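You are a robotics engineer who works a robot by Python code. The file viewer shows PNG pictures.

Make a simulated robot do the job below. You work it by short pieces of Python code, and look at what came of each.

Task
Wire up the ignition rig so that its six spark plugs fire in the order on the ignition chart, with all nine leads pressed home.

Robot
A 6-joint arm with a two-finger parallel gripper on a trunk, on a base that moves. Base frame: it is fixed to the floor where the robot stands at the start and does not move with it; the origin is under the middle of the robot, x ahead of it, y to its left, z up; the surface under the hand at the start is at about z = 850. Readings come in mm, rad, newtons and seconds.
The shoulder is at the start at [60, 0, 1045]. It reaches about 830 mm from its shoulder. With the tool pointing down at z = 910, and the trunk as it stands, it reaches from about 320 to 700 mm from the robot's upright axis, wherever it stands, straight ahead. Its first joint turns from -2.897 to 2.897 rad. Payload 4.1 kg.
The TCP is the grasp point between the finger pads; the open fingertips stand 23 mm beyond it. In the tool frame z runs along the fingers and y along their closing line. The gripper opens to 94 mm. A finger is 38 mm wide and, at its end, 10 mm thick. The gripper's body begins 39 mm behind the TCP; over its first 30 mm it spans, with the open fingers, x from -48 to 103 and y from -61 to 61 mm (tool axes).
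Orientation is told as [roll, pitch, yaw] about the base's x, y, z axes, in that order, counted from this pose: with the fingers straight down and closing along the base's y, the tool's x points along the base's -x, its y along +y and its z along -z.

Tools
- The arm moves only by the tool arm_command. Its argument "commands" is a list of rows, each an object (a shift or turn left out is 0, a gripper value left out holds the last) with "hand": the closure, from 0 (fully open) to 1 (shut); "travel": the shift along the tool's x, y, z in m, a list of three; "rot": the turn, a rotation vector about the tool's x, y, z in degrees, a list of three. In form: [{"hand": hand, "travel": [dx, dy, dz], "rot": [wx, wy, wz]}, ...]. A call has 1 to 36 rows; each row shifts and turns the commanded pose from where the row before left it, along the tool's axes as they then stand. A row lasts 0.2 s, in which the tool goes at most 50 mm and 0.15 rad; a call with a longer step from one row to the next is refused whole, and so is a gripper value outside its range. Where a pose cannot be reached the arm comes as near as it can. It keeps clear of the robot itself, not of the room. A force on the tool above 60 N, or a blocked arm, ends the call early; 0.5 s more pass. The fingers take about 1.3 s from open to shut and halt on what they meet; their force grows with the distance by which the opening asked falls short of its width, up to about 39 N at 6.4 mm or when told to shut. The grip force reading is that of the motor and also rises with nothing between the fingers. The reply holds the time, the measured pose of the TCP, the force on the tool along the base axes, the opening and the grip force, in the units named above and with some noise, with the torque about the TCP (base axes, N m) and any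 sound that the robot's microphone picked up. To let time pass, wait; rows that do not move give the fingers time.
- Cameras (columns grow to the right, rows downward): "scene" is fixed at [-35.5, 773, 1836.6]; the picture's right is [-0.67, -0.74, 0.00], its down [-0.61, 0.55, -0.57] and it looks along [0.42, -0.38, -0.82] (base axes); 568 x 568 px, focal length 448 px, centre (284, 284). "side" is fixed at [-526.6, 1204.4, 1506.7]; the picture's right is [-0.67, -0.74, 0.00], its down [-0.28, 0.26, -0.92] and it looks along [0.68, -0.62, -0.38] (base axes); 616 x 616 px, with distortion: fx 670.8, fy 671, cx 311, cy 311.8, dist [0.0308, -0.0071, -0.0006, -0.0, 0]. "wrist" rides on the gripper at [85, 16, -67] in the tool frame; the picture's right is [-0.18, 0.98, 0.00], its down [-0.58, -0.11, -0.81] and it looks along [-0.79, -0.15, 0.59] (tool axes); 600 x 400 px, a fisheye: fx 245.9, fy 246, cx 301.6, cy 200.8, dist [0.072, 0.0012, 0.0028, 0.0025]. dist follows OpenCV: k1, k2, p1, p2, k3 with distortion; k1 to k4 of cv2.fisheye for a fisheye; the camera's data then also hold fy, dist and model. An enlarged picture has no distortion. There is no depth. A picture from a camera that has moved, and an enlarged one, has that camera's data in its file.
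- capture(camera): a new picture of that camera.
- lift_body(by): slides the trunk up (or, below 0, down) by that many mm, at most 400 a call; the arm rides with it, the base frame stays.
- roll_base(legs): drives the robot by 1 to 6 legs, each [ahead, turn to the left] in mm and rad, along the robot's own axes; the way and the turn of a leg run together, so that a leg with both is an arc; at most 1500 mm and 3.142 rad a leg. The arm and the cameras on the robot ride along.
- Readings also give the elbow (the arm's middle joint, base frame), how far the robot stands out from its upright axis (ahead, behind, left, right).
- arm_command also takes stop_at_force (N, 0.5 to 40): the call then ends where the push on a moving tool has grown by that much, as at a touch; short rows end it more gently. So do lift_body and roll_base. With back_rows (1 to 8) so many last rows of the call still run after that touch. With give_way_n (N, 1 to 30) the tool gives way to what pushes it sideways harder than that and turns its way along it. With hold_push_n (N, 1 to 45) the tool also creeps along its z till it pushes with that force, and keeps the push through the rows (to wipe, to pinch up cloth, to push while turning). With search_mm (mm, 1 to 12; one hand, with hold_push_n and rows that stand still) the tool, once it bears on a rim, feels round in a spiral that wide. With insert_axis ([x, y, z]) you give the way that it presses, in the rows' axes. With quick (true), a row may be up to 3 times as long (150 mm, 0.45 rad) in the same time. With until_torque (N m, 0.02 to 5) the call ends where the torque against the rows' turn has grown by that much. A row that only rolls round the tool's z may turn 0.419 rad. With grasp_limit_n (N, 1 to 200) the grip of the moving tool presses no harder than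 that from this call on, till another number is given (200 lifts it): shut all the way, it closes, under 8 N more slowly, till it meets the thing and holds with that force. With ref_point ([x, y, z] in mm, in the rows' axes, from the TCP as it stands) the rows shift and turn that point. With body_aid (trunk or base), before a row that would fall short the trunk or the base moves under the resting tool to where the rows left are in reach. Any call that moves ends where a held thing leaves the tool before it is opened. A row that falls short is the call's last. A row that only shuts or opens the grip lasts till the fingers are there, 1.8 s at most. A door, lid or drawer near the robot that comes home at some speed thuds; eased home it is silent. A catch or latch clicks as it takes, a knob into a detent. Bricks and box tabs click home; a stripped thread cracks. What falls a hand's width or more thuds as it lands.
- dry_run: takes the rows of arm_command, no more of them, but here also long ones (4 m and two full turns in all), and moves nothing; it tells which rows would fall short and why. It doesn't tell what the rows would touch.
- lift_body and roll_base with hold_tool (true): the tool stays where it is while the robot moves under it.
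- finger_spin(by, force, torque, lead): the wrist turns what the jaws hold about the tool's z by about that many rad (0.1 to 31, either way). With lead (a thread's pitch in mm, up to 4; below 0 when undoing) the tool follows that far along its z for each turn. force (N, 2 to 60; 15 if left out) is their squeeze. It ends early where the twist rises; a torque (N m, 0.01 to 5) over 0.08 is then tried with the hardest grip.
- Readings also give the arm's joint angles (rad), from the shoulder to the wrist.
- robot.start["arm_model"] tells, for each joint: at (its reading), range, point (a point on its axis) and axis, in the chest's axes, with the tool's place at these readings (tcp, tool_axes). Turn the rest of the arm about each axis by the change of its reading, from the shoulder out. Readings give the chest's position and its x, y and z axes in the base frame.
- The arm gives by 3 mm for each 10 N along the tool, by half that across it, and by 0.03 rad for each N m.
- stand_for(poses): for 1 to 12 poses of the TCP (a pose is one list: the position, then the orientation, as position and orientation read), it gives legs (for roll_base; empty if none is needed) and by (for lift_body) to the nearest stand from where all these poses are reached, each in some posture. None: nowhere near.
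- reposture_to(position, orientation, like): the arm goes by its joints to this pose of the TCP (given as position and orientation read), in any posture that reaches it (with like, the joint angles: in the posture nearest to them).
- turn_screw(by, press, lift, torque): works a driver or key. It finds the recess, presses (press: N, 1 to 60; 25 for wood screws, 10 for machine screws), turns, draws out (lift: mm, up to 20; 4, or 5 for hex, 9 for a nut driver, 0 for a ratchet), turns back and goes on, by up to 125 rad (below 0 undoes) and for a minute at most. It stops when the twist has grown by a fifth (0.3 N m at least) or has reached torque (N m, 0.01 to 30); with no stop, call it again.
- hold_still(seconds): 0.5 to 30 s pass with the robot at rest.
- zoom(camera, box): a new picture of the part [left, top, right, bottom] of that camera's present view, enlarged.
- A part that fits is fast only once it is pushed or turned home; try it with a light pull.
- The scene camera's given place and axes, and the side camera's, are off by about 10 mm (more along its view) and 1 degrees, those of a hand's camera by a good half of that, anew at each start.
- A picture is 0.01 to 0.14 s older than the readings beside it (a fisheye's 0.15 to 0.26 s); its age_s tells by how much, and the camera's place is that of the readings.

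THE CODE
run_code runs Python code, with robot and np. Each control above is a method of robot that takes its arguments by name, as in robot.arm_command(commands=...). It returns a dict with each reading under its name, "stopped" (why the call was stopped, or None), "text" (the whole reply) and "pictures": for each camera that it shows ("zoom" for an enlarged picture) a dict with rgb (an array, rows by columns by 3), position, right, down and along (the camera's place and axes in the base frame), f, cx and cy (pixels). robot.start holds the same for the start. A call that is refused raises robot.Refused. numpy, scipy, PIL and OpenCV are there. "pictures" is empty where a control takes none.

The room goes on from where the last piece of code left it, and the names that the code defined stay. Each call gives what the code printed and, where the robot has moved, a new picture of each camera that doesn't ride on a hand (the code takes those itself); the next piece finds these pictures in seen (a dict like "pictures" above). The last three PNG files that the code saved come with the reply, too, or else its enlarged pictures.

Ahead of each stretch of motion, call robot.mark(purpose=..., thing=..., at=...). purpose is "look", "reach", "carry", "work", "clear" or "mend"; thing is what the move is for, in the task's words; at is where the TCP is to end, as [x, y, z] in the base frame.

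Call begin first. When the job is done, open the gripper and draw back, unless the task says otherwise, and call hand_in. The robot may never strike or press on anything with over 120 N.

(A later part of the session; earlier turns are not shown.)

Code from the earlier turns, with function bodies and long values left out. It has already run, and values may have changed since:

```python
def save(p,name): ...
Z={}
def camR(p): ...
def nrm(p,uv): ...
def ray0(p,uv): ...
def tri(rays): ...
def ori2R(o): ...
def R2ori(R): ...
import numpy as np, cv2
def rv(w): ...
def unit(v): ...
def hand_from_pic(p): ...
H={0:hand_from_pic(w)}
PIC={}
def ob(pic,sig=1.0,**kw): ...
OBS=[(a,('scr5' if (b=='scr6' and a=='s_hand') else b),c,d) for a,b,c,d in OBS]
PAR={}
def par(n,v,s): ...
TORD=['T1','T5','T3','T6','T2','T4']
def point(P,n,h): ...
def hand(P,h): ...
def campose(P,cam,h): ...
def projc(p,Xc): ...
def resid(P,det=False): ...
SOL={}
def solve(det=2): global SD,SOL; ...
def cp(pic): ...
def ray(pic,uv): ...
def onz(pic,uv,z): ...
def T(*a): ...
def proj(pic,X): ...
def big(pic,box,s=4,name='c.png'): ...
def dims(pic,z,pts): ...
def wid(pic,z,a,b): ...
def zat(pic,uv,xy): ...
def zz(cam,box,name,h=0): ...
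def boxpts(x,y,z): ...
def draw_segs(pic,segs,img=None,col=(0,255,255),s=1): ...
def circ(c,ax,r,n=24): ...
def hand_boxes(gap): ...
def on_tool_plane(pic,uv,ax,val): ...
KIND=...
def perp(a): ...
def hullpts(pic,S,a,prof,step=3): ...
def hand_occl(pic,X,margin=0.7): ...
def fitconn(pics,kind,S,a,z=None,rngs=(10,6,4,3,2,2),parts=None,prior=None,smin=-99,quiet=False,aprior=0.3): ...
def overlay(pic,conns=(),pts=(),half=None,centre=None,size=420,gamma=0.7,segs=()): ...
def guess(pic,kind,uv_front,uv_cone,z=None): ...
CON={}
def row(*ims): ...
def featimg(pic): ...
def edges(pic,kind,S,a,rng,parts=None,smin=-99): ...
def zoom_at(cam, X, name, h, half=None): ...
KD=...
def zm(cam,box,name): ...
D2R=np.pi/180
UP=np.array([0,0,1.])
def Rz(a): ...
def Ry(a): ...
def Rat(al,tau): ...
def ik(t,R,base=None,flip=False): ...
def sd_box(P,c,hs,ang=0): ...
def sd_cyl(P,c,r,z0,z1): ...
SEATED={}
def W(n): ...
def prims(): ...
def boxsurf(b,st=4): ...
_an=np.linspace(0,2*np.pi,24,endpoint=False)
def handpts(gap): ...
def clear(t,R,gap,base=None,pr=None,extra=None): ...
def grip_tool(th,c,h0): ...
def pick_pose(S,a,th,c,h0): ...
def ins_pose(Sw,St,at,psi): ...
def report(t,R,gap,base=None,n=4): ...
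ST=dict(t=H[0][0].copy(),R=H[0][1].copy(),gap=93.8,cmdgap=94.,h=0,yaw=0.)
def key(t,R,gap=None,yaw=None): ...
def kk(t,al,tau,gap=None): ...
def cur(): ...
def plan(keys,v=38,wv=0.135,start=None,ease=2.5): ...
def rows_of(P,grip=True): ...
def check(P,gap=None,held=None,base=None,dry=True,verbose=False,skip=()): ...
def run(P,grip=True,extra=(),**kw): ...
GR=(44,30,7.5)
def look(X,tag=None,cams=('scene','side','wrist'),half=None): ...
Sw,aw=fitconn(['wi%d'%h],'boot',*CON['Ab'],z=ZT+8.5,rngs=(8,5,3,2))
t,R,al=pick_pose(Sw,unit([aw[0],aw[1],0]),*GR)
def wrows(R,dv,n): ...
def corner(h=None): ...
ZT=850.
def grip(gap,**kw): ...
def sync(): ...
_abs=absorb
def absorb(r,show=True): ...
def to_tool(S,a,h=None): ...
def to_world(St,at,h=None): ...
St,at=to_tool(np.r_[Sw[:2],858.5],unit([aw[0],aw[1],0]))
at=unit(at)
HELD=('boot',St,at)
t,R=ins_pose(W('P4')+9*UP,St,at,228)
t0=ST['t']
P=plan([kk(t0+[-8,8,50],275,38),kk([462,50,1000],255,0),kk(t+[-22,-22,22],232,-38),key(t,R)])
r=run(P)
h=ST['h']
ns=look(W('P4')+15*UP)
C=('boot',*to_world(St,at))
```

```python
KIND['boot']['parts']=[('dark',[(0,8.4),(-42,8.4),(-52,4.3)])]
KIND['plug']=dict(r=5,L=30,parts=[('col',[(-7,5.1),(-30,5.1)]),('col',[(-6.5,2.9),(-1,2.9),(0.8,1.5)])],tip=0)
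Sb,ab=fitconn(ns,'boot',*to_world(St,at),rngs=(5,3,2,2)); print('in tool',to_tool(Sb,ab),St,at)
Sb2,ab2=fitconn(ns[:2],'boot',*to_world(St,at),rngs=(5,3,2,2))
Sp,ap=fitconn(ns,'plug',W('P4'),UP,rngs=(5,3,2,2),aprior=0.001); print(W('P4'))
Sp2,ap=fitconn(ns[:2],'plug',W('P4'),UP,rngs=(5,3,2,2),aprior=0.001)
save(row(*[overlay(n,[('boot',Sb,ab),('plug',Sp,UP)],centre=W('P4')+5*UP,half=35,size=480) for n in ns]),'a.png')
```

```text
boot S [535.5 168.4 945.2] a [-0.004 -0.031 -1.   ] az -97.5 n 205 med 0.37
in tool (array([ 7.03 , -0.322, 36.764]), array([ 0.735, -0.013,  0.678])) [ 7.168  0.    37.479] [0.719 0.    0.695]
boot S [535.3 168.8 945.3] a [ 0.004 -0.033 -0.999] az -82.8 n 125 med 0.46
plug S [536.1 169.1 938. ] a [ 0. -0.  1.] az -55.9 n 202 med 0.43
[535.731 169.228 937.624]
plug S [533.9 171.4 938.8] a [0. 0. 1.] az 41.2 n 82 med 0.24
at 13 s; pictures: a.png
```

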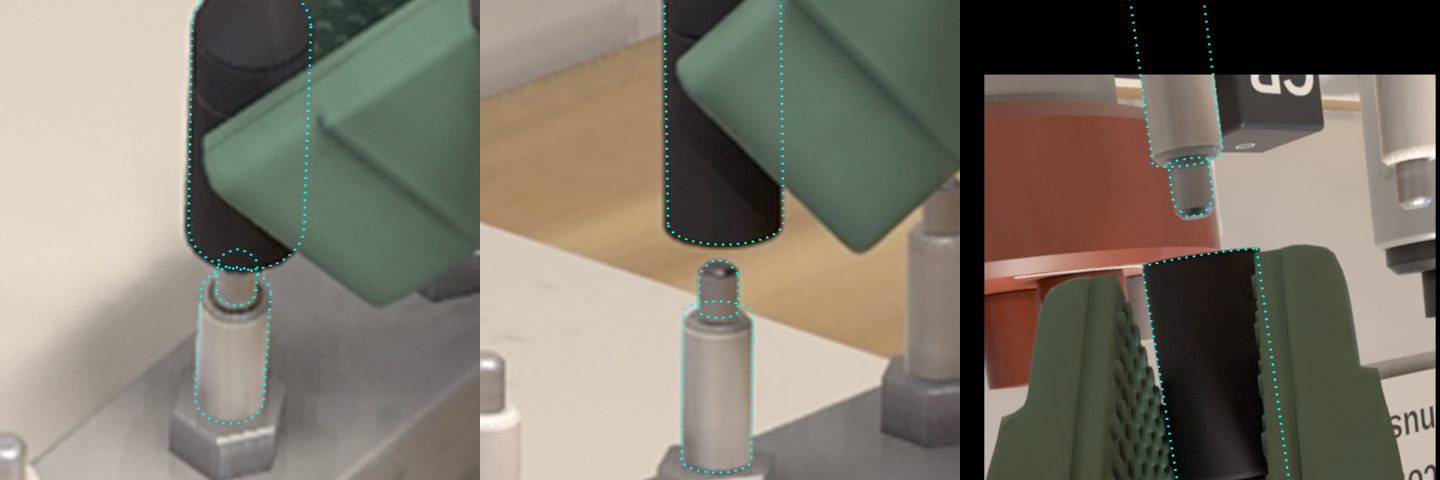

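```python
St2,at2=to_tool(Sb,ab); at=unit(at+at2); St=St2; HELD=('boot',St,at)
tgt=np.array([536.0,169.2,0])
def down_to(xy,z0,z1,psi,step=2.5,force=10,first=2,**kw):
    k,St,at=HELD
    t,R=ins_pose(np.r_[xy[:2],z0],St,at,psi); A=cur(); B=key(t,R,ST['cmdgap'],np.degrees(ST['yaw']))
    n=int(np.ceil(abs(z0-z1)/step)); P=[A+(B-A)*(i/first) for i in range(first+1)]+[B+np.r_[0,0,(z1-z0)*i/n,0,0,0,0] for i in range(1,n+1)]
    r=run(np.array(P),grip=False,stop_at_force=force,**kw); print('   S',to_world(St,at)[0].round(1)); return r
robot.mark(purpose='work',thing='press boot home on spark plug 4',at=[float(x) for x in ins_pose(np.r_[tgt[:2],907],St,at,228.5)[0]])
r=down_to(tgt,941,903,228.5,step=2.5,force=10); print(r['text'])
ns=look(W('P4'))
save(row(*[overlay(n,[('boot',*to_world(St,at))],centre=W('P4')-10*UP,half=40,size=420) for n in ns]),'a.png')
```

```text
h 6 t 16.6 pos [521.4 154.  945.7] rd [ 1.4 -0.6  0.6] ori [  0.62 -46.61  47.92] F [-1.7, -2.6, 2.2] M [-0.07, -0.01, -0.03] gap 16.2 stop stopped in row 17: the force on the tool changed by as much as was asked; the commanded pose now lies on the row's line, as far along as the tool got {'stopped in row 17': "the force on the tool changed by as much as was asked; the commanded pose now lies on the row's line, as far along as the tool got"}
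   err [ 0.   1.1 12.4] [-0.01  0.06 -0.13]
   S [536.  170.3 915.4]
t: 16.6
position: [522.8, 153.4, 946.3]
orientation: [0.01, -0.818, 0.837]
wrist_force: [-1.7, -2.6, 2.2]
moment: [-0.07, -0.01, -0.03]
finger_gap: 16.2
gripper_force: 38.9
joint angles: [-0.148, 0.4, 0.0, 2.115, 1.676, 0.49, -2.203]
elbow: [213.3, 23.9, 1317.5]
joints allow a turn about the tool's z of: [5.236, -0.698]
trunk travel left (down, up): [-475.0, 115.0]
robot x, y, heading: [0.3, -2.7, 0.0]
stands out: [556.0, 255.0, 298.0, 268.0]
chest position: [-0.3, 0.3, 1044.0]
chest axes: [[1.0, 0.0001, 0.0002], [-0.0001, 1.0, 0.0002], [-0.0002, -0.0002, 1.0]]
stopped in row 17: the force on the tool changed by as much as was asked; the commanded pose now lies on the row's line, as far along as the tool got
at 17 s; pictures: scene, side, a.png
```

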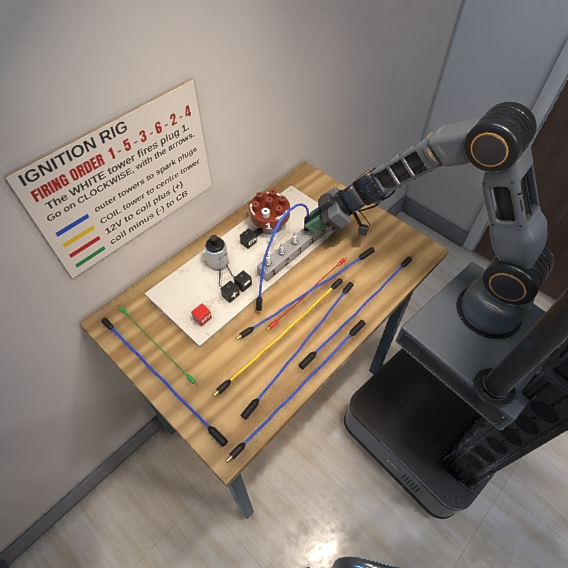

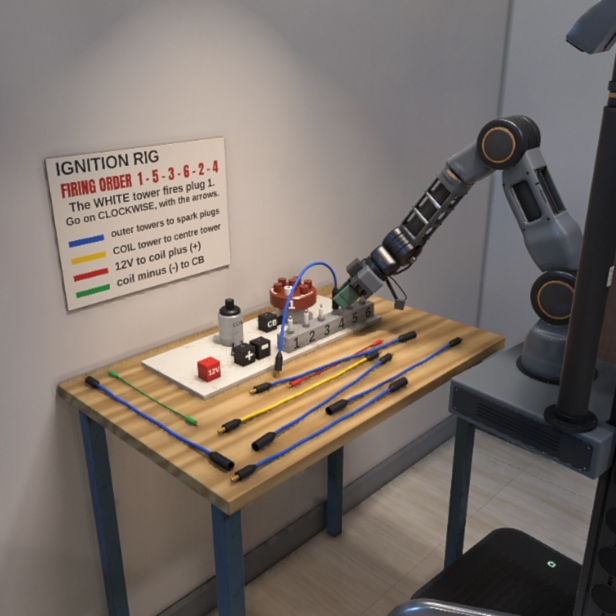

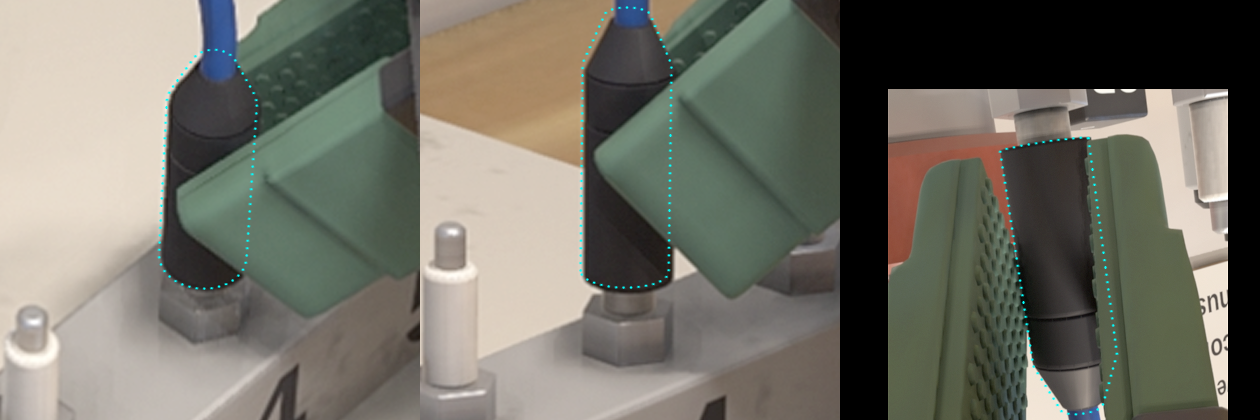

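```python
def shift(dv,n,force=None,pre=None,**kw):
    rows=(wrows(ST['R'],pre,1) if pre is not None else [])+wrows(ST['R'],dv,n)
    if force: kw['stop_at_force']=force
    r=robot.arm_command(commands=rows,**kw); absorb(r)
    if HELD: print('   S',to_world(*HELD[1:])[0].round(1))
    return r
r=shift([0,0,-18],12,force=25,pre=[-0.4,-0.6,0])
ns=look(W('P4'))
save(row(*[overlay(n,[('boot',*to_world(St,at))],centre=W('P4')-15*UP,half=40,size=420) for n in ns]),'a.png')
```

```text
h 7 t 19.5 pos [520.2 152.2 939.2] rd [1.9 0.2 0.4] ori [  0.16 -48.    48.18] F [1.4, -2.4, 22.2] M [0.24, -0.24, -0.03] gap 16.2 stop None {'heard': 'snap'}
   S [535.4 169.  909.4]
at 19 s; pictures: scene, side, a.png
```

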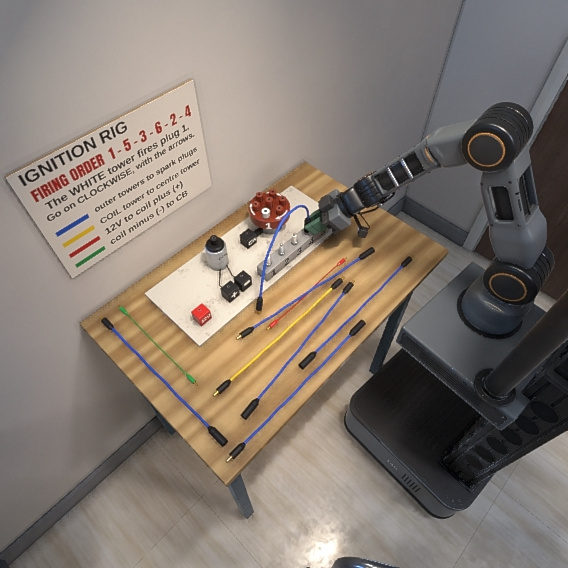

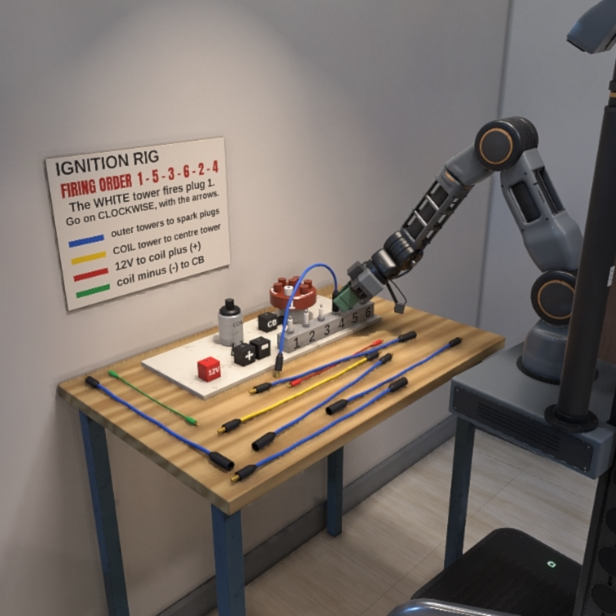

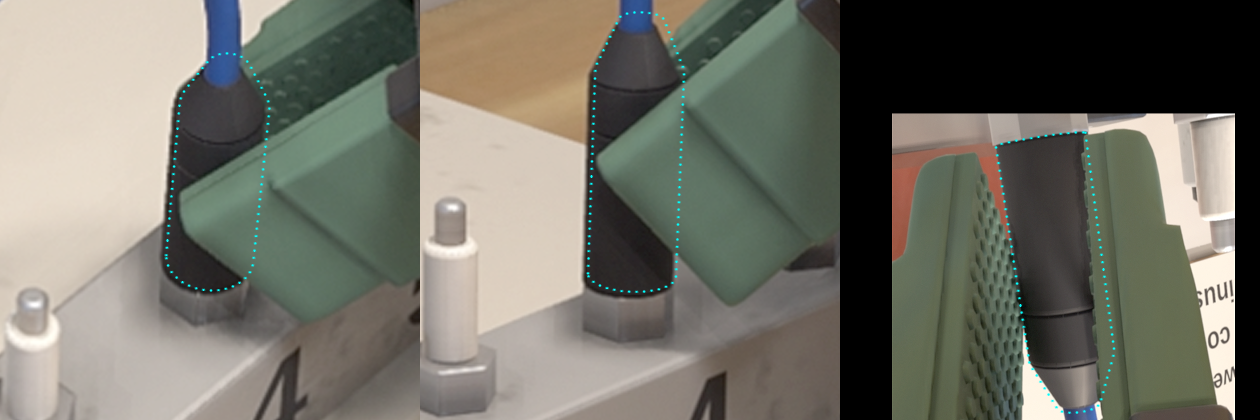

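```python
robot.mark(purpose='work',thing='light pull on boot of spark plug 4',at=[float(x) for x in ST['t']+[0,0,1]])
r=shift([0,0,13.5],5); h=ST['h']
X=np.array([455,410,880.]); ns=look(X,'e',cams=('scene','side')); zoom_at('wrist',X,'wi%de'%h,h,40); ns.append('wi%de'%h)
save(row(*[overlay(n,[],size=500) for n in ns]),'a.png')
```

```text
h 8 t 20.7 pos [522.4 153.3 939.6] rd [-0.1 -0.1 -0.6] ori [  0.45 -46.45  47.83] F [1.8, -1.3, -7.5] M [-0.13, 0.01, -0.04] gap 16.2 stop None {}
   S [537.  169.5 909.1]
at 21 s; pictures: scene, side, a.png
```

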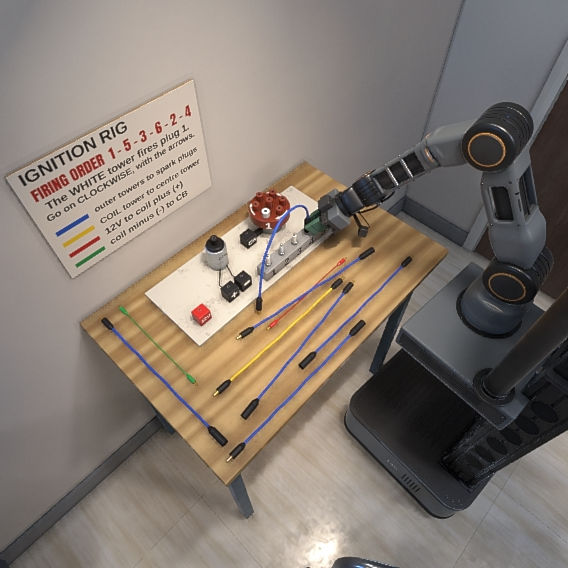

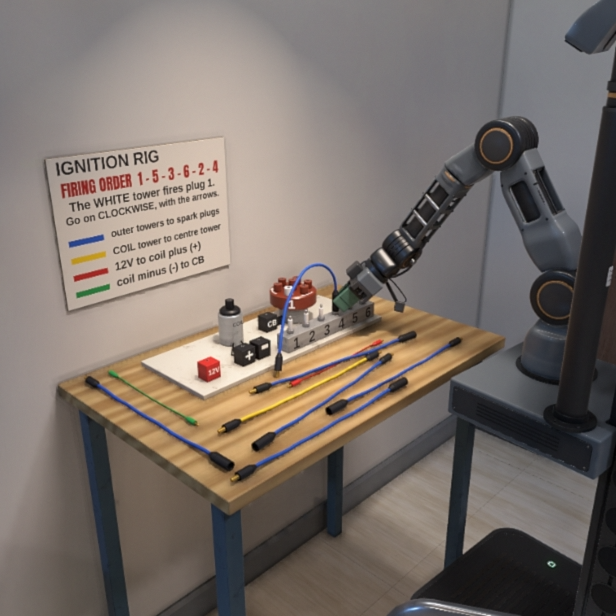

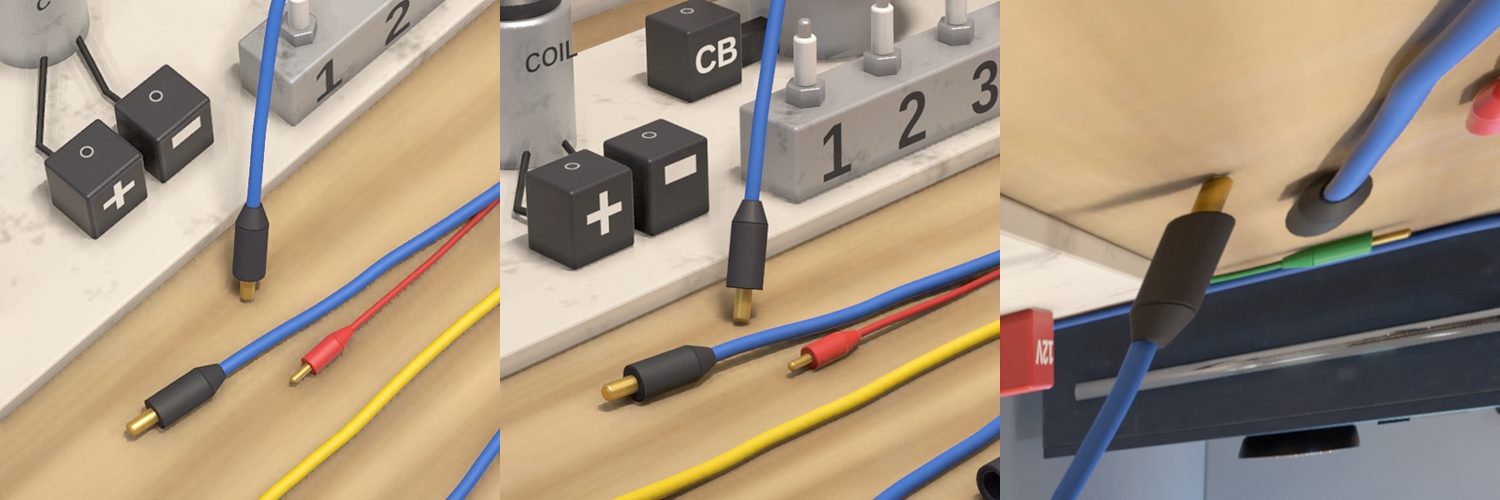

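```python
def guess3(pics,fronts,cones,kind):
    p=T(*zip(pics,fronts)); q=T(*zip(pics,cones)); a=unit(p-q); print('len',np.linalg.norm(p-q).round(1)); return p-a*KIND[kind]['tip'],a
def sc(n,uv,size=500,col=0): return (np.array(uv,float)-[col*size,0])*Z[n]['rgb'].shape[0]/size
S,a=guess3(ns,[sc(ns[0],(247,297)),sc(ns[1],(742,322),col=1),sc(ns[2],(1219,177),col=2)],[sc(ns[0],(254,205)),sc(ns[1],(753,200),col=1),sc(ns[2],(1148,342),col=2)],'ht')
S,a=fitconn(ns,'ht',S,a,rngs=(8,5,3,2,2))
def air_pose(S,a,al,th,c,h0):
    # a: connector axis; al: azimuth of the hand's side
    U=np.array([np.cos(al*D2R),np.sin(al*D2R),0]); U=unit(U-a*(U@a)); t_=th*D2R
    z=np.sin(t_)*a-np.cos(t_)*U; x=np.cos(t_)*a+np.sin(t_)*U; R=np.c_[x,np.cross(z,x),z]; St,at=grip_tool(th,c,h0)
    return S-R@St,R,U
SEATED['P4']='boot'
GR=(55,23.5,13)
for al in(170,190,210):
    t,R,U=air_pose(S,a,al,*GR); report(t,R,40); print(np.degrees(R2ori(R)).round(0))
t2,R2=ins_pose(W('T4'),*grip_tool(*GR),124.4); report(t2,R2,20)
```

```text
len 51.8
ht S [456.4 411.5 862.3] a [-0.266  0.355 -0.896] az 126.9 n 316 med 0.52
 t [450. 401. 895.] d 486 q [-47.  38.  97. -11.  21.  69.] [(9.7, 'finger', 'table'), (18.5, 'finger', 'board'), (37.3, 'finger', 'PLUS'), (41.8, 'finger', 'MINUS')]
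[ 19. -15. -15.]
 t [450. 396. 893.] d 459 q [-44.  36. 103.  32.   9.   9.] [(5.0, 'finger', 'table'), (9.9, 'finger', 'board'), (40.3, 'rail', 'row'), (40.5, 'finger', 'row')]
[ 26. -21.   0.]
 t [451. 392. 891.] d 447 q [-40.  37. 106.  93.  16. -70.] [(1.4, 'finger', 'table'), (6.2, 'finger', 'board'), (24.5, 'rail', 'row'), (31.1, 'finger', 'row')]
[ 30. -28.  15.]
 t [605. 213. 988.] d 576 q [-31.  45.  69. -38.  69. 102.] [(2.9, 'finger', 'T1'), (7.9, 'finger', 'T4'), (13.8, 'finger', 'TC'), (20.7, 'finger', 'cap')]
at 21 s; pictures: none, as the robot has not moved
```

```python
def uvec(psi): return np.array([np.cos(psi*D2R),np.sin(psi*D2R),0])
t,R,U=air_pose(S,a,158,*GR); report(t,R,40)
t0=ST['t']; al0=np.degrees(ST['yaw'])+180; tau0=np.degrees(R2ori(ST['R'])[1])
robot.mark(purpose='clear',thing='boot on spark plug 4',at=[float(x) for x in t0+45*uvec(al0)+15*UP])
st=cur(); st[6]=30
P=plan([kk(t0+32*uvec(al0)+14*UP,al0,tau0+4,34),kk([440,205,985],205,-18,42),kk([395,350,965],172,-10),key(t+38*U+14*UP,R,42)],start=st); check(P,dry=False)
grip(30); HELD=None
robot.mark(purpose='reach',thing='pin end of the blue lead from spark plug 4',at=[float(x) for x in t])
P=plan([kk(t0+32*uvec(al0)+14*UP,al0,tau0+4,34),kk([440,205,985],205,-18,42),kk([395,350,965],172,-10),key(t+38*U+14*UP,R,42)]); r=run(P)
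ns=look(S-10*a,'e',half=60)
save(row(*[overlay(n,[('ht',S,a)],size=450) for n in ns]),'a.png')
```

```text
t [451. 404. 896.] d 507 q [-48.  41.  91. -14.  32.  83.] [(13.0, 'finger', 'table'), (21.5, 'finger', 'board'), (32.4, 'finger', 'PLUS'), (37.2, 'finger', 'MINUS')]
rows 15 d 358..495 j6 20..49 |j5| 98 |j7| 128 maxstep [ 5.  5.  6. 27.  7. 34.]
  clear [(('finger', 'P5'), (0.6, 1)), (('finger', 'c_P4'), (5.4, 1)), (('finger', 'P4'), (8.9, 1)), (('finger', 'row'), (10.6, 0)), (('rail', 'P6'), (20.3, 0)), (('finger', 'P3'), (22.8, 0))]
h 9 t 22.4 pos [521.1 152.7 938.7] rd [1.4 0.8 0.5] ori [  0.62 -46.39  47.69] F [0.5, -0.2, -0.2] M [0.02, -0.02, 0.02] gap 30.2 stop None {'mean force': [0.12, -0.74, -0.54]}
h 10 t 25.7 pos [415.2 416.5 928.5] rd [ 0.4 -0.1 -0.4] ori [ 14.87 -12.14 -25.21] F [0.3, 0.3, 0.4] M [0.01, -0.01, 0.0] gap 41.3 stop None {}
   err [-1.6  2.2  4.3] [0.22 0.07 0.02]
at 26 s; pictures: scene, side, a.png
```

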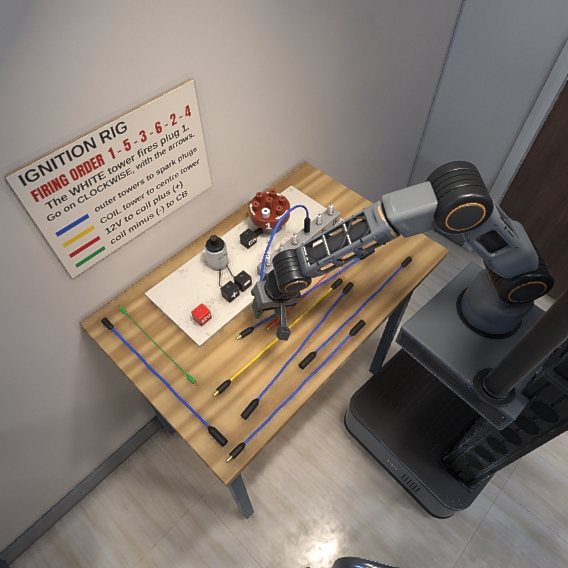

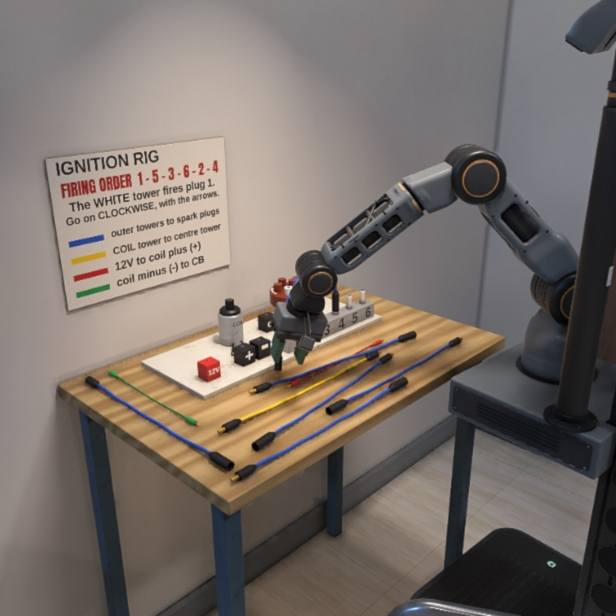

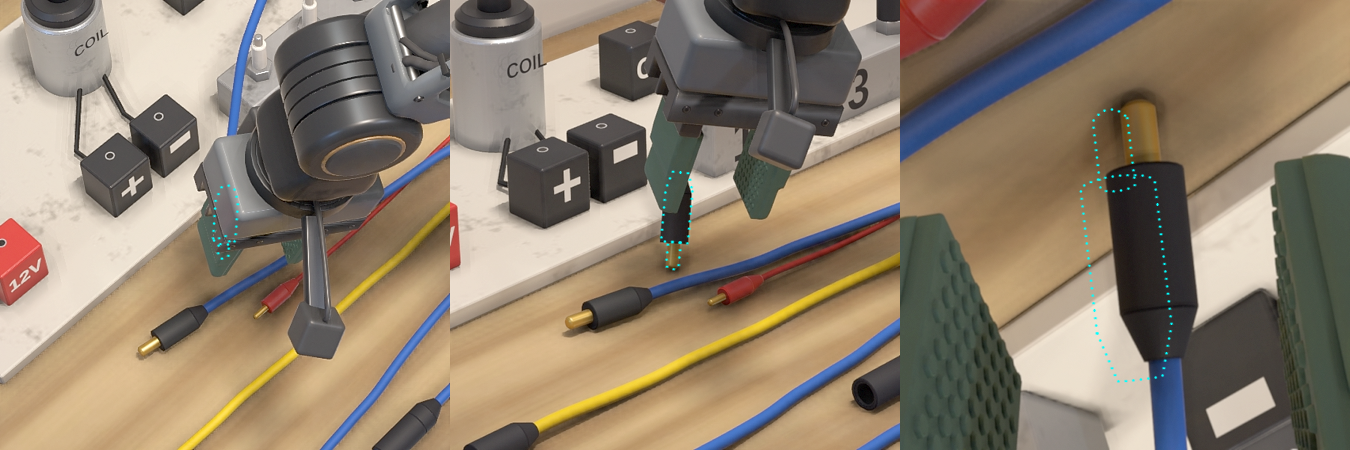

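```python
n=ns[2]
tip=onz(n,sc(n,(1138,100),450,2),852.5); o,d=ray(n,sc(n,(1165,358),450,2))
ts=np.linspace(60,220,800); Q=o+ts[:,None]*d; e=np.abs(np.linalg.norm(Q-tip,axis=1)-53.5); cand=[Q[i] for i in range(1,799) if e[i]<e[i-1] and e[i]<=e[i+1]]
print(tip,cand)
q=min(cand,key=lambda q:np.linalg.norm(q-(S-39*a))); a1=unit(tip-q); S1=tip-14*a1
S1,a1=fitconn([n],'ht',S1,a1,rngs=(12,8,5,3),prior=lambda S,a:np.tile([((S+13*a)[2]-853)*3],5))
S1,a1=fitconn(ns[1:],'ht',S1,a1,rngs=(8,5,3,2,2))
save(row(*[overlay(n,[('ht',S1,a1)],size=450,centre=S1-10*a1,half=40) for n in ns[1:]]),'a.png')
```

```text
[450.399 423.911 852.5  ] [array([451.77 , 409.795, 904.079]), array([480.855, 398.95 , 888.698])]
ht S [457.1 417.7 862.1] a [-0.031  0.264 -0.964] az 96.8 n 225 med 0.51
ht S [457.1 417.7 862.1] a [-0.026  0.262 -0.965] az 95.7 n 241 med 0.46
at 26 s; pictures: a.png
```

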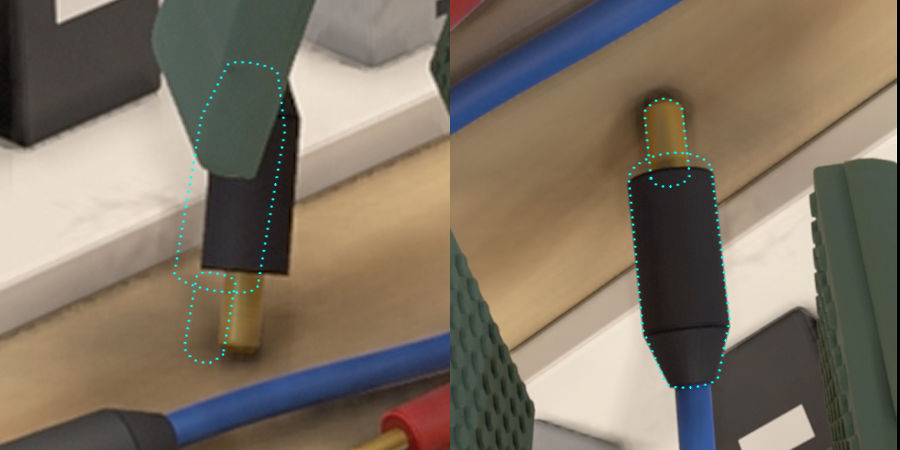

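```python
r=robot.hold_still(seconds=0.5); absorb(r)
ns=look(S-10*a,'e',half=60)
save(row(*[overlay(n,[('ht',S,a)],size=450,centre=S-10*a,half=40) for n in ns[1:]]),'a.png')
```

```text
h 11 t 26.2 pos [415.7 415.9 928. ] rd [-0.1  0.1  0.3] ori [ 14.99 -12.14 -24.99] F [0.4, 0.5, -1.0] M [-0.01, -0.02, 0.02] gap 41.3 stop None {'mean force': [0.23, -0.06, -0.15]}
at 26 s; pictures: scene, side, a.png
```

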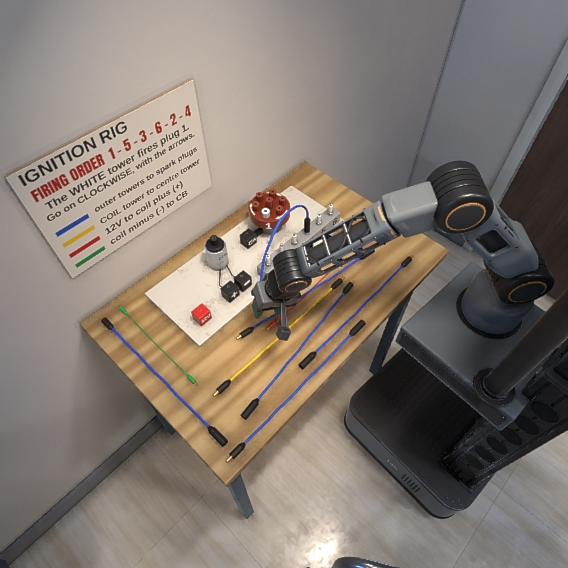

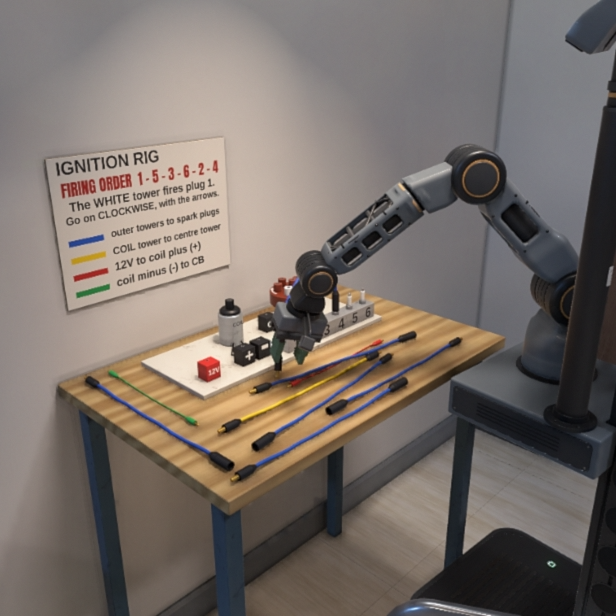

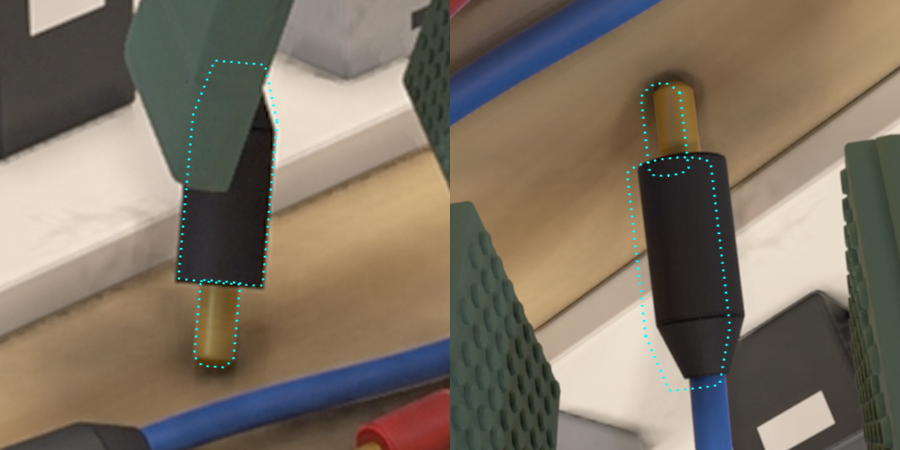

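```python
h=ST['h']
def visible(names,h=None):
    h=h or ST['h']; out=[]
    for n in names:
        X=point(SOL,n,h); pic='w%d'%h; Xc=(X-cp(pic)[0])@cp(pic)[1]; u=proj(pic,X)
        if Xc[2]>0.35*np.linalg.norm(Xc) and 10<u[0]<590 and 10<u[1]<390 and not hand_occl(pic,X[None])[0]: out.append(n)
    return out
ALL=TORD+['TC','P1','P2','P3','P4','P5','P6','CB','MINUS','PLUS','V12','COIL']
print(visible(ALL))
def tiles(items,size=240,half=12,name='a.png',per=6):
    # items: (pic, pointname); draws a grid with centre cross hair, returns mapping
    global TILE; TILE=[]; ims=[]
    for pic,n in items:
        X=point(SOL,n,PIC[pic][1]); c=proj(pic,X); dist=(X-cp(pic)[0])@cp(pic)[1][:,2]; s=size/(2*half*Z[pic]['f']/dist)
        a=overlay(pic,centre=X,half=half,size=size); m=size//2
        for d in(-1,1):
            cv2.line(a,(m+d*50,m),(m+d*120,m),(0,255,255),1); cv2.line(a,(m,m+d*50),(m,m+d*120),(0,255,255),1)
        cv2.putText(a,'%d %s %s'%(len(ims),pic,n),(3,12),0,0.42,(255,255,0)); ims.append(a); TILE.append((pic,n,c,s,size,per))
    while len(ims)%per: ims.append(ims[0]*0)
    save(np.concatenate([row(*ims[i:i+per]) for i in range(0,len(ims),per)],0),name)
def tile_obs(d,sig=1.0):
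    for i,uv in d.items():
        pic,n,c,s,size,per=TILE[i]; off=np.array(uv,float)-[(i%per+0.5)*size,(i//per+0.5)*size]; OBS.append((pic,n,c+off/s,sig))
        h=PIC[pic][1]
        if h and 'h%d'%h not in PAR: par('h%d'%h,np.zeros(6),[.25,.25,.25,.001,.001,.001])
it=[]
for n in visible(ALL): zoom_at('wrist',W(n),'w%d%s'%(h,n),h,50); it.append(('w%d%s'%(h,n),n))
hs=look(point(SOL,'scr4',h),'h',cams=('scene','side'))
it+=[(hs[1],n) for n in('scr3','scr4','scr5','scr6')]
tiles(it,half=8); save(row(overlay(hs[0],size=400),overlay(hs[1],size=400),Z['w%d'%h]['rgb']),'b.png')
```

```text
['CB', 'MINUS', 'V12']
at 26 s; pictures: a.png, b.png
```

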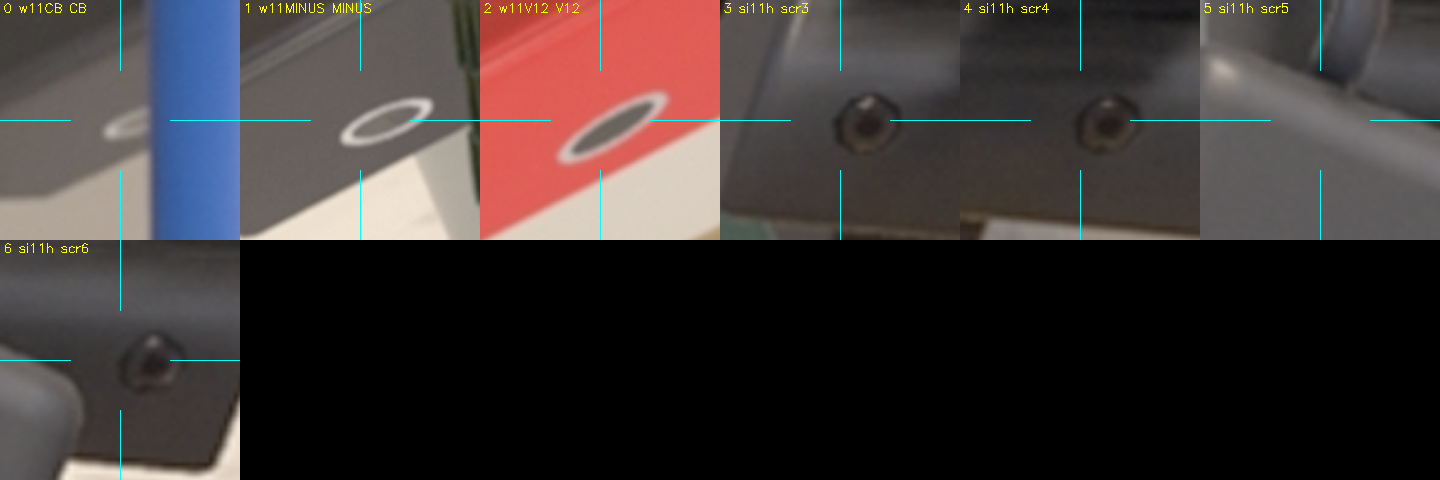

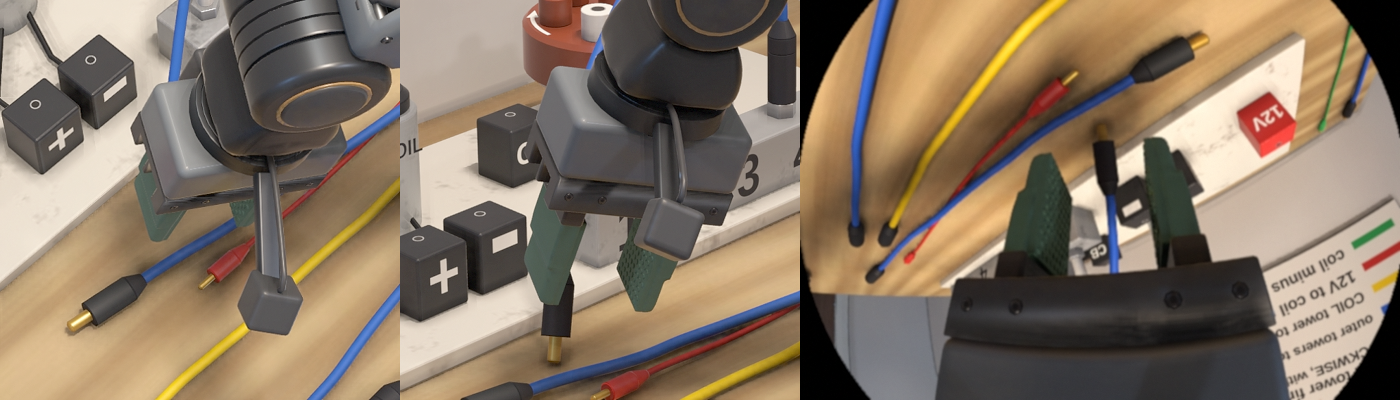

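```python
tile_obs({1:(386.5,122),2:(612.5,128),3:(868,125),4:(1108.5,125),6:(153,362)},0.8)
def conn_obs(name,pic,kind,S,a,rngs=(8,5,3,2),sig=1.0):
    # 2-D position of the connector's mid-body point from an outline fit in one picture
    S2,a2=fitconn([pic],kind,S,a,rngs=rngs,quiet=True,aprior=0.01); m=S2-a2*KIND[kind]['L']/2
    OBS.append((pic,name,proj(pic,m),sig)); h=PIC[pic][1]
    if h and 'h%d'%h not in PAR: par('h%d'%h,np.zeros(6),[.25,.25,.25,.001,.001,.001])
    return S2,a2
RAD={'boot':8.4,'ht':7.4,'lt':5.0}
for n,(k,l,e) in KD.items():
    S_,a_=CON[n]; a_=unit([a_[0],a_[1],0]); m=S_-a_*KIND[k]['L']/2; par('m'+n,np.r_[m[:2],850+RAD[k]],[50,50,0.35])
    for c in('scene','side'): conn_obs('m'+n,c+n,k,*CON[n],rngs=(3,2),sig=1.0)
ims=[]
for n in('Bp','R1'):
    pn='w%d%s'%(h,n); zoom_at('wrist',CON[n][0]-10*CON[n][1],pn,h,60); C=conn_obs('m'+n,pn,KD[n][0],*CON[n],rngs=(20,12,8,5,3,2),sig=2); ims.append(overlay(pn,[(KD[n][0],*C)],size=400))
C=conn_obs('mAb','wi1','boot',*CON['Ab'],sig=6)
for n,k in(('Bb','boot'),('R2','lt'),('Y2','ht'),('Cp','ht'),('Dp','ht'),('Ab','boot')): C=conn_obs('m'+n,'w0_c',k,*CON[n],rngs=(5,3,2),sig=0.8)
OBS=[o for o in OBS if not o[1].startswith('pin') and o[1]!='fRm']
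for k in [k for k in PAR if k.startswith('pin')]: PAR.pop(k)
par('h0',np.zeros(6),[.25,.25,.25,.001,.001,.001])
old={n:W(n) for n in ALL}
solve(2.5)
for n in('scene','side','wrist','dist','row','zj','scr','fc','h0','h1','h11'): print(n,SOL[n],SD[n])
print({n:(W(n)-old[n]).round(1).tolist() for n in ALL})
save(row(*ims),'a.png')
```

```text
s_hand fLp [-6.3  0.5]
rms 0.5245594612494776
scene [-0.391 -2.245  9.087  0.002  0.003  0.007] [1.583 1.409 1.229 0.001 0.001 0.001]
side [ 1.885 -3.284  2.354  0.007 -0.007  0.001] [1.883 1.28  1.566 0.001 0.001 0.001]
wrist [-1.871 -6.033 -1.579  0.005  0.007  0.009] [0.175 0.324 0.445 0.001 0.001 0.001]
dist [652.449 202.398 957.944  38.027   2.167   6.969] [0.508 0.446 0.375 0.122 0.003 0.277]
row [525.943 318.49  938.519  49.871  -1.502] [0.55  0.45  0.357 0.119 0.003]
zj [900.252] [0.285]
scr [ 26.243  39.367  21.546 -48.891] [0.342 0.148 0.126 0.348]
fc [18.712  0.79  22.12 ] [0.276 0.323 0.358]
h0 [ 0.069  0.128  0.136  0.     0.    -0.   ] [0.242 0.248 0.237 0.001 0.001 0.001]
h1 [ 0.023 -0.013  0.001 -0.    -0.     0.   ] [0.247 0.246 0.25  0.001 0.001 0.001]
h11 [-0.096 -0.11  -0.012 -0.     0.    -0.   ] [0.25  0.249 0.212 0.001 0.001 0.001]
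{'T1': [0.9, -0.2, 1.1], 'T5': [1.0, -0.4, 1.1], 'T3': [0.9, -0.5, 1.1], 'T6': [0.8, -0.5, 1.1], 'T2': [0.7, -0.4, 1.1], 'T4': [0.8, -0.2, 1.1], 'TC': [0.8, -0.4, 1.1], 'P1': [1.1, 0.3, 0.9], 'P2': [0.9, 0.2, 0.9], 'P3': [0.7, 0.1, 0.9], 'P4': [0.5, 0.0, 0.9], 'P5': [0.3, -0.1, 0.9], 'P6': [0.1, -0.2, 0.9], 'CB': [1.2, -0.1, 1.0], 'MINUS': [1.4, 0.6, 1.0], 'PLUS': [1.5, 0.6, 1.0], 'V12': [1.9, 0.8, 1.0], 'COIL': [1.5, 0.1, 1.2]}
at 26 s; pictures: a.png
```

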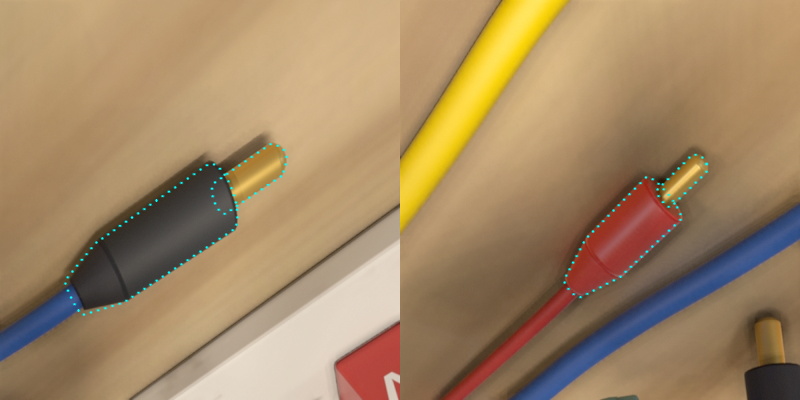

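```python
S,a=fitconn(ns[1:]+['sc8e','si8e'],'ht',S+[1.5,1,1],a,rngs=(12,8,5,3,2))
ZERO=[{'travel':[0,0,0]}]*2
def check(P,gap=None,held=None,base=None,skip=(),minc=1.5,verbose=False):
    pr=prims(); worst={}; qs=[]; ds=[]
    for i,p in enumerate(P):
        R=ori2R(p[3:6]); q,d,el=ik(p[:3],R,base); ds.append(d); qs.append(np.full(6,np.nan) if q is None else np.degrees(q))
        ex=None
        if held is not None:
            k,St,at=held; e1,e2=perp(at); ex=np.array([St+s*at+r*(np.cos(x)*e1+np.sin(x)*e2) for _,prf in KIND[k]['parts'] for s,r in prf for x in _an[::3]])@R.T+p[:3]
        for c,a,b in clear(p[:3],R,p[6] if gap is None else gap,base,pr,ex)[:8]:
            if (a,b) not in worst or c<worst[(a,b)][0]: worst[(a,b)]=(c,i)
    qs=np.array(qs)
    if verbose: print(np.c_[P[:,:3],qs].round(0))
    w=sorted(worst.items(),key=lambda kv:kv[1][0]); ms=np.nanmax(np.abs(np.diff(qs,axis=0)),0)
    print('rows',len(P)-1,'d %.0f..%.0f'%(min(ds),max(ds)),'j6 %.0f..%.0f'%(np.nanmin(qs[:,4]),np.nanmax(qs[:,4])),'|j5| %.0f |j7| %.0f'%(np.nanmax(np.abs(qs[:,3])),np.nanmax(np.abs(qs[:,5]))),'step',ms.round(0),' '.join('%s-%s:%.1f@%d'%(k[0],k[1],v[0],v[1]) for k,v in w[:6]))
    ok=all(v[0]>=minc or k in skip or (v[1]==0 and v[0]>-2.5) for k,v in w) and max(ds)<648 and min(ds)>260 and np.nanmax(qs[:,4])<113 and np.nanmax(np.abs(qs[:,3]))<162 and np.nanmax(np.abs(qs[:,5]))<170 and ms.max()<30 and len(P)<=35
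    return ok
def go(keys,gap=None,held=None,skip=(),minc=1.5,settle=True,v=38,wv=0.135,start=None,**kw):
    P=plan(keys,v=v,wv=wv,start=start)
    assert check(P,gap=gap,held=held,skip=skip,minc=minc),'check failed'
    return run(P,extra=ZERO if settle else (),**kw)
t,R,U=air_pose(S,a,158,*GR)
r=go([key(t,R,34)],v=18); r=grip(0); h=ST['h']
ns=look(S-5*a,'e',cams=('side','wrist'))
Sg,ag=fitconn(ns,'ht',S,a,rngs=(8,5,3,2,2)); print(to_tool(Sg,ag),grip_tool(*GR))
save(row(*[overlay(n,[('ht',Sg,ag)],size=450,centre=S-8*a,half=32) for n in ns]),'a.png')
```

```text
ht S [455.8 413.9 864.1] a [-0.229  0.328 -0.916] az 125.0 n 446 med 0.49
rows 5 d 496..510 j6 33..34 |j5| 19 |j7| 88 step [1. 2. 1. 2. 0. 1.] finger-table:15.3@5 finger-board:23.9@5 finger-PLUS:36.2@5 finger-MINUS:40.6@5 finger-row:56.0@5 motor-row:66.0@5
h 12 t 27.7 pos [449.4 406.6 898.9] rd [0.7 1.  0.3] ori [ 13.92 -14.95 -25.54] F [0.9, 0.2, -0.5] M [0.01, 0.0, 0.03] gap 34.1 stop None {'mean force': [0.12, 0.03, 0.19]}
   err [ 0.6 -1.4  0.9] [ 0.05 -0.01  0.13]
h 13 t 28.7 pos [449.4 406.6 898.7] rd [0.8 1.  0.3] ori [ 13.91 -14.96 -25.54] F [0.2, -0.1, -0.4] M [0.0, 0.04, -0.01] gap 14.6 stop None {'mean force': [0.12, 0.0, 0.0]}
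ht S [459.  412.  860.8] a [-0.262  0.336 -0.905] az 128.0 n 168 med 0.46
(array([ 3.701, -0.494, 39.335]), array([ 0.602, -0.002,  0.798])) (array([ 5.128,  0.   , 34.794]), array([0.574, 0.   , 0.819]))
at 29 s; pictures: scene, side, a.png
```

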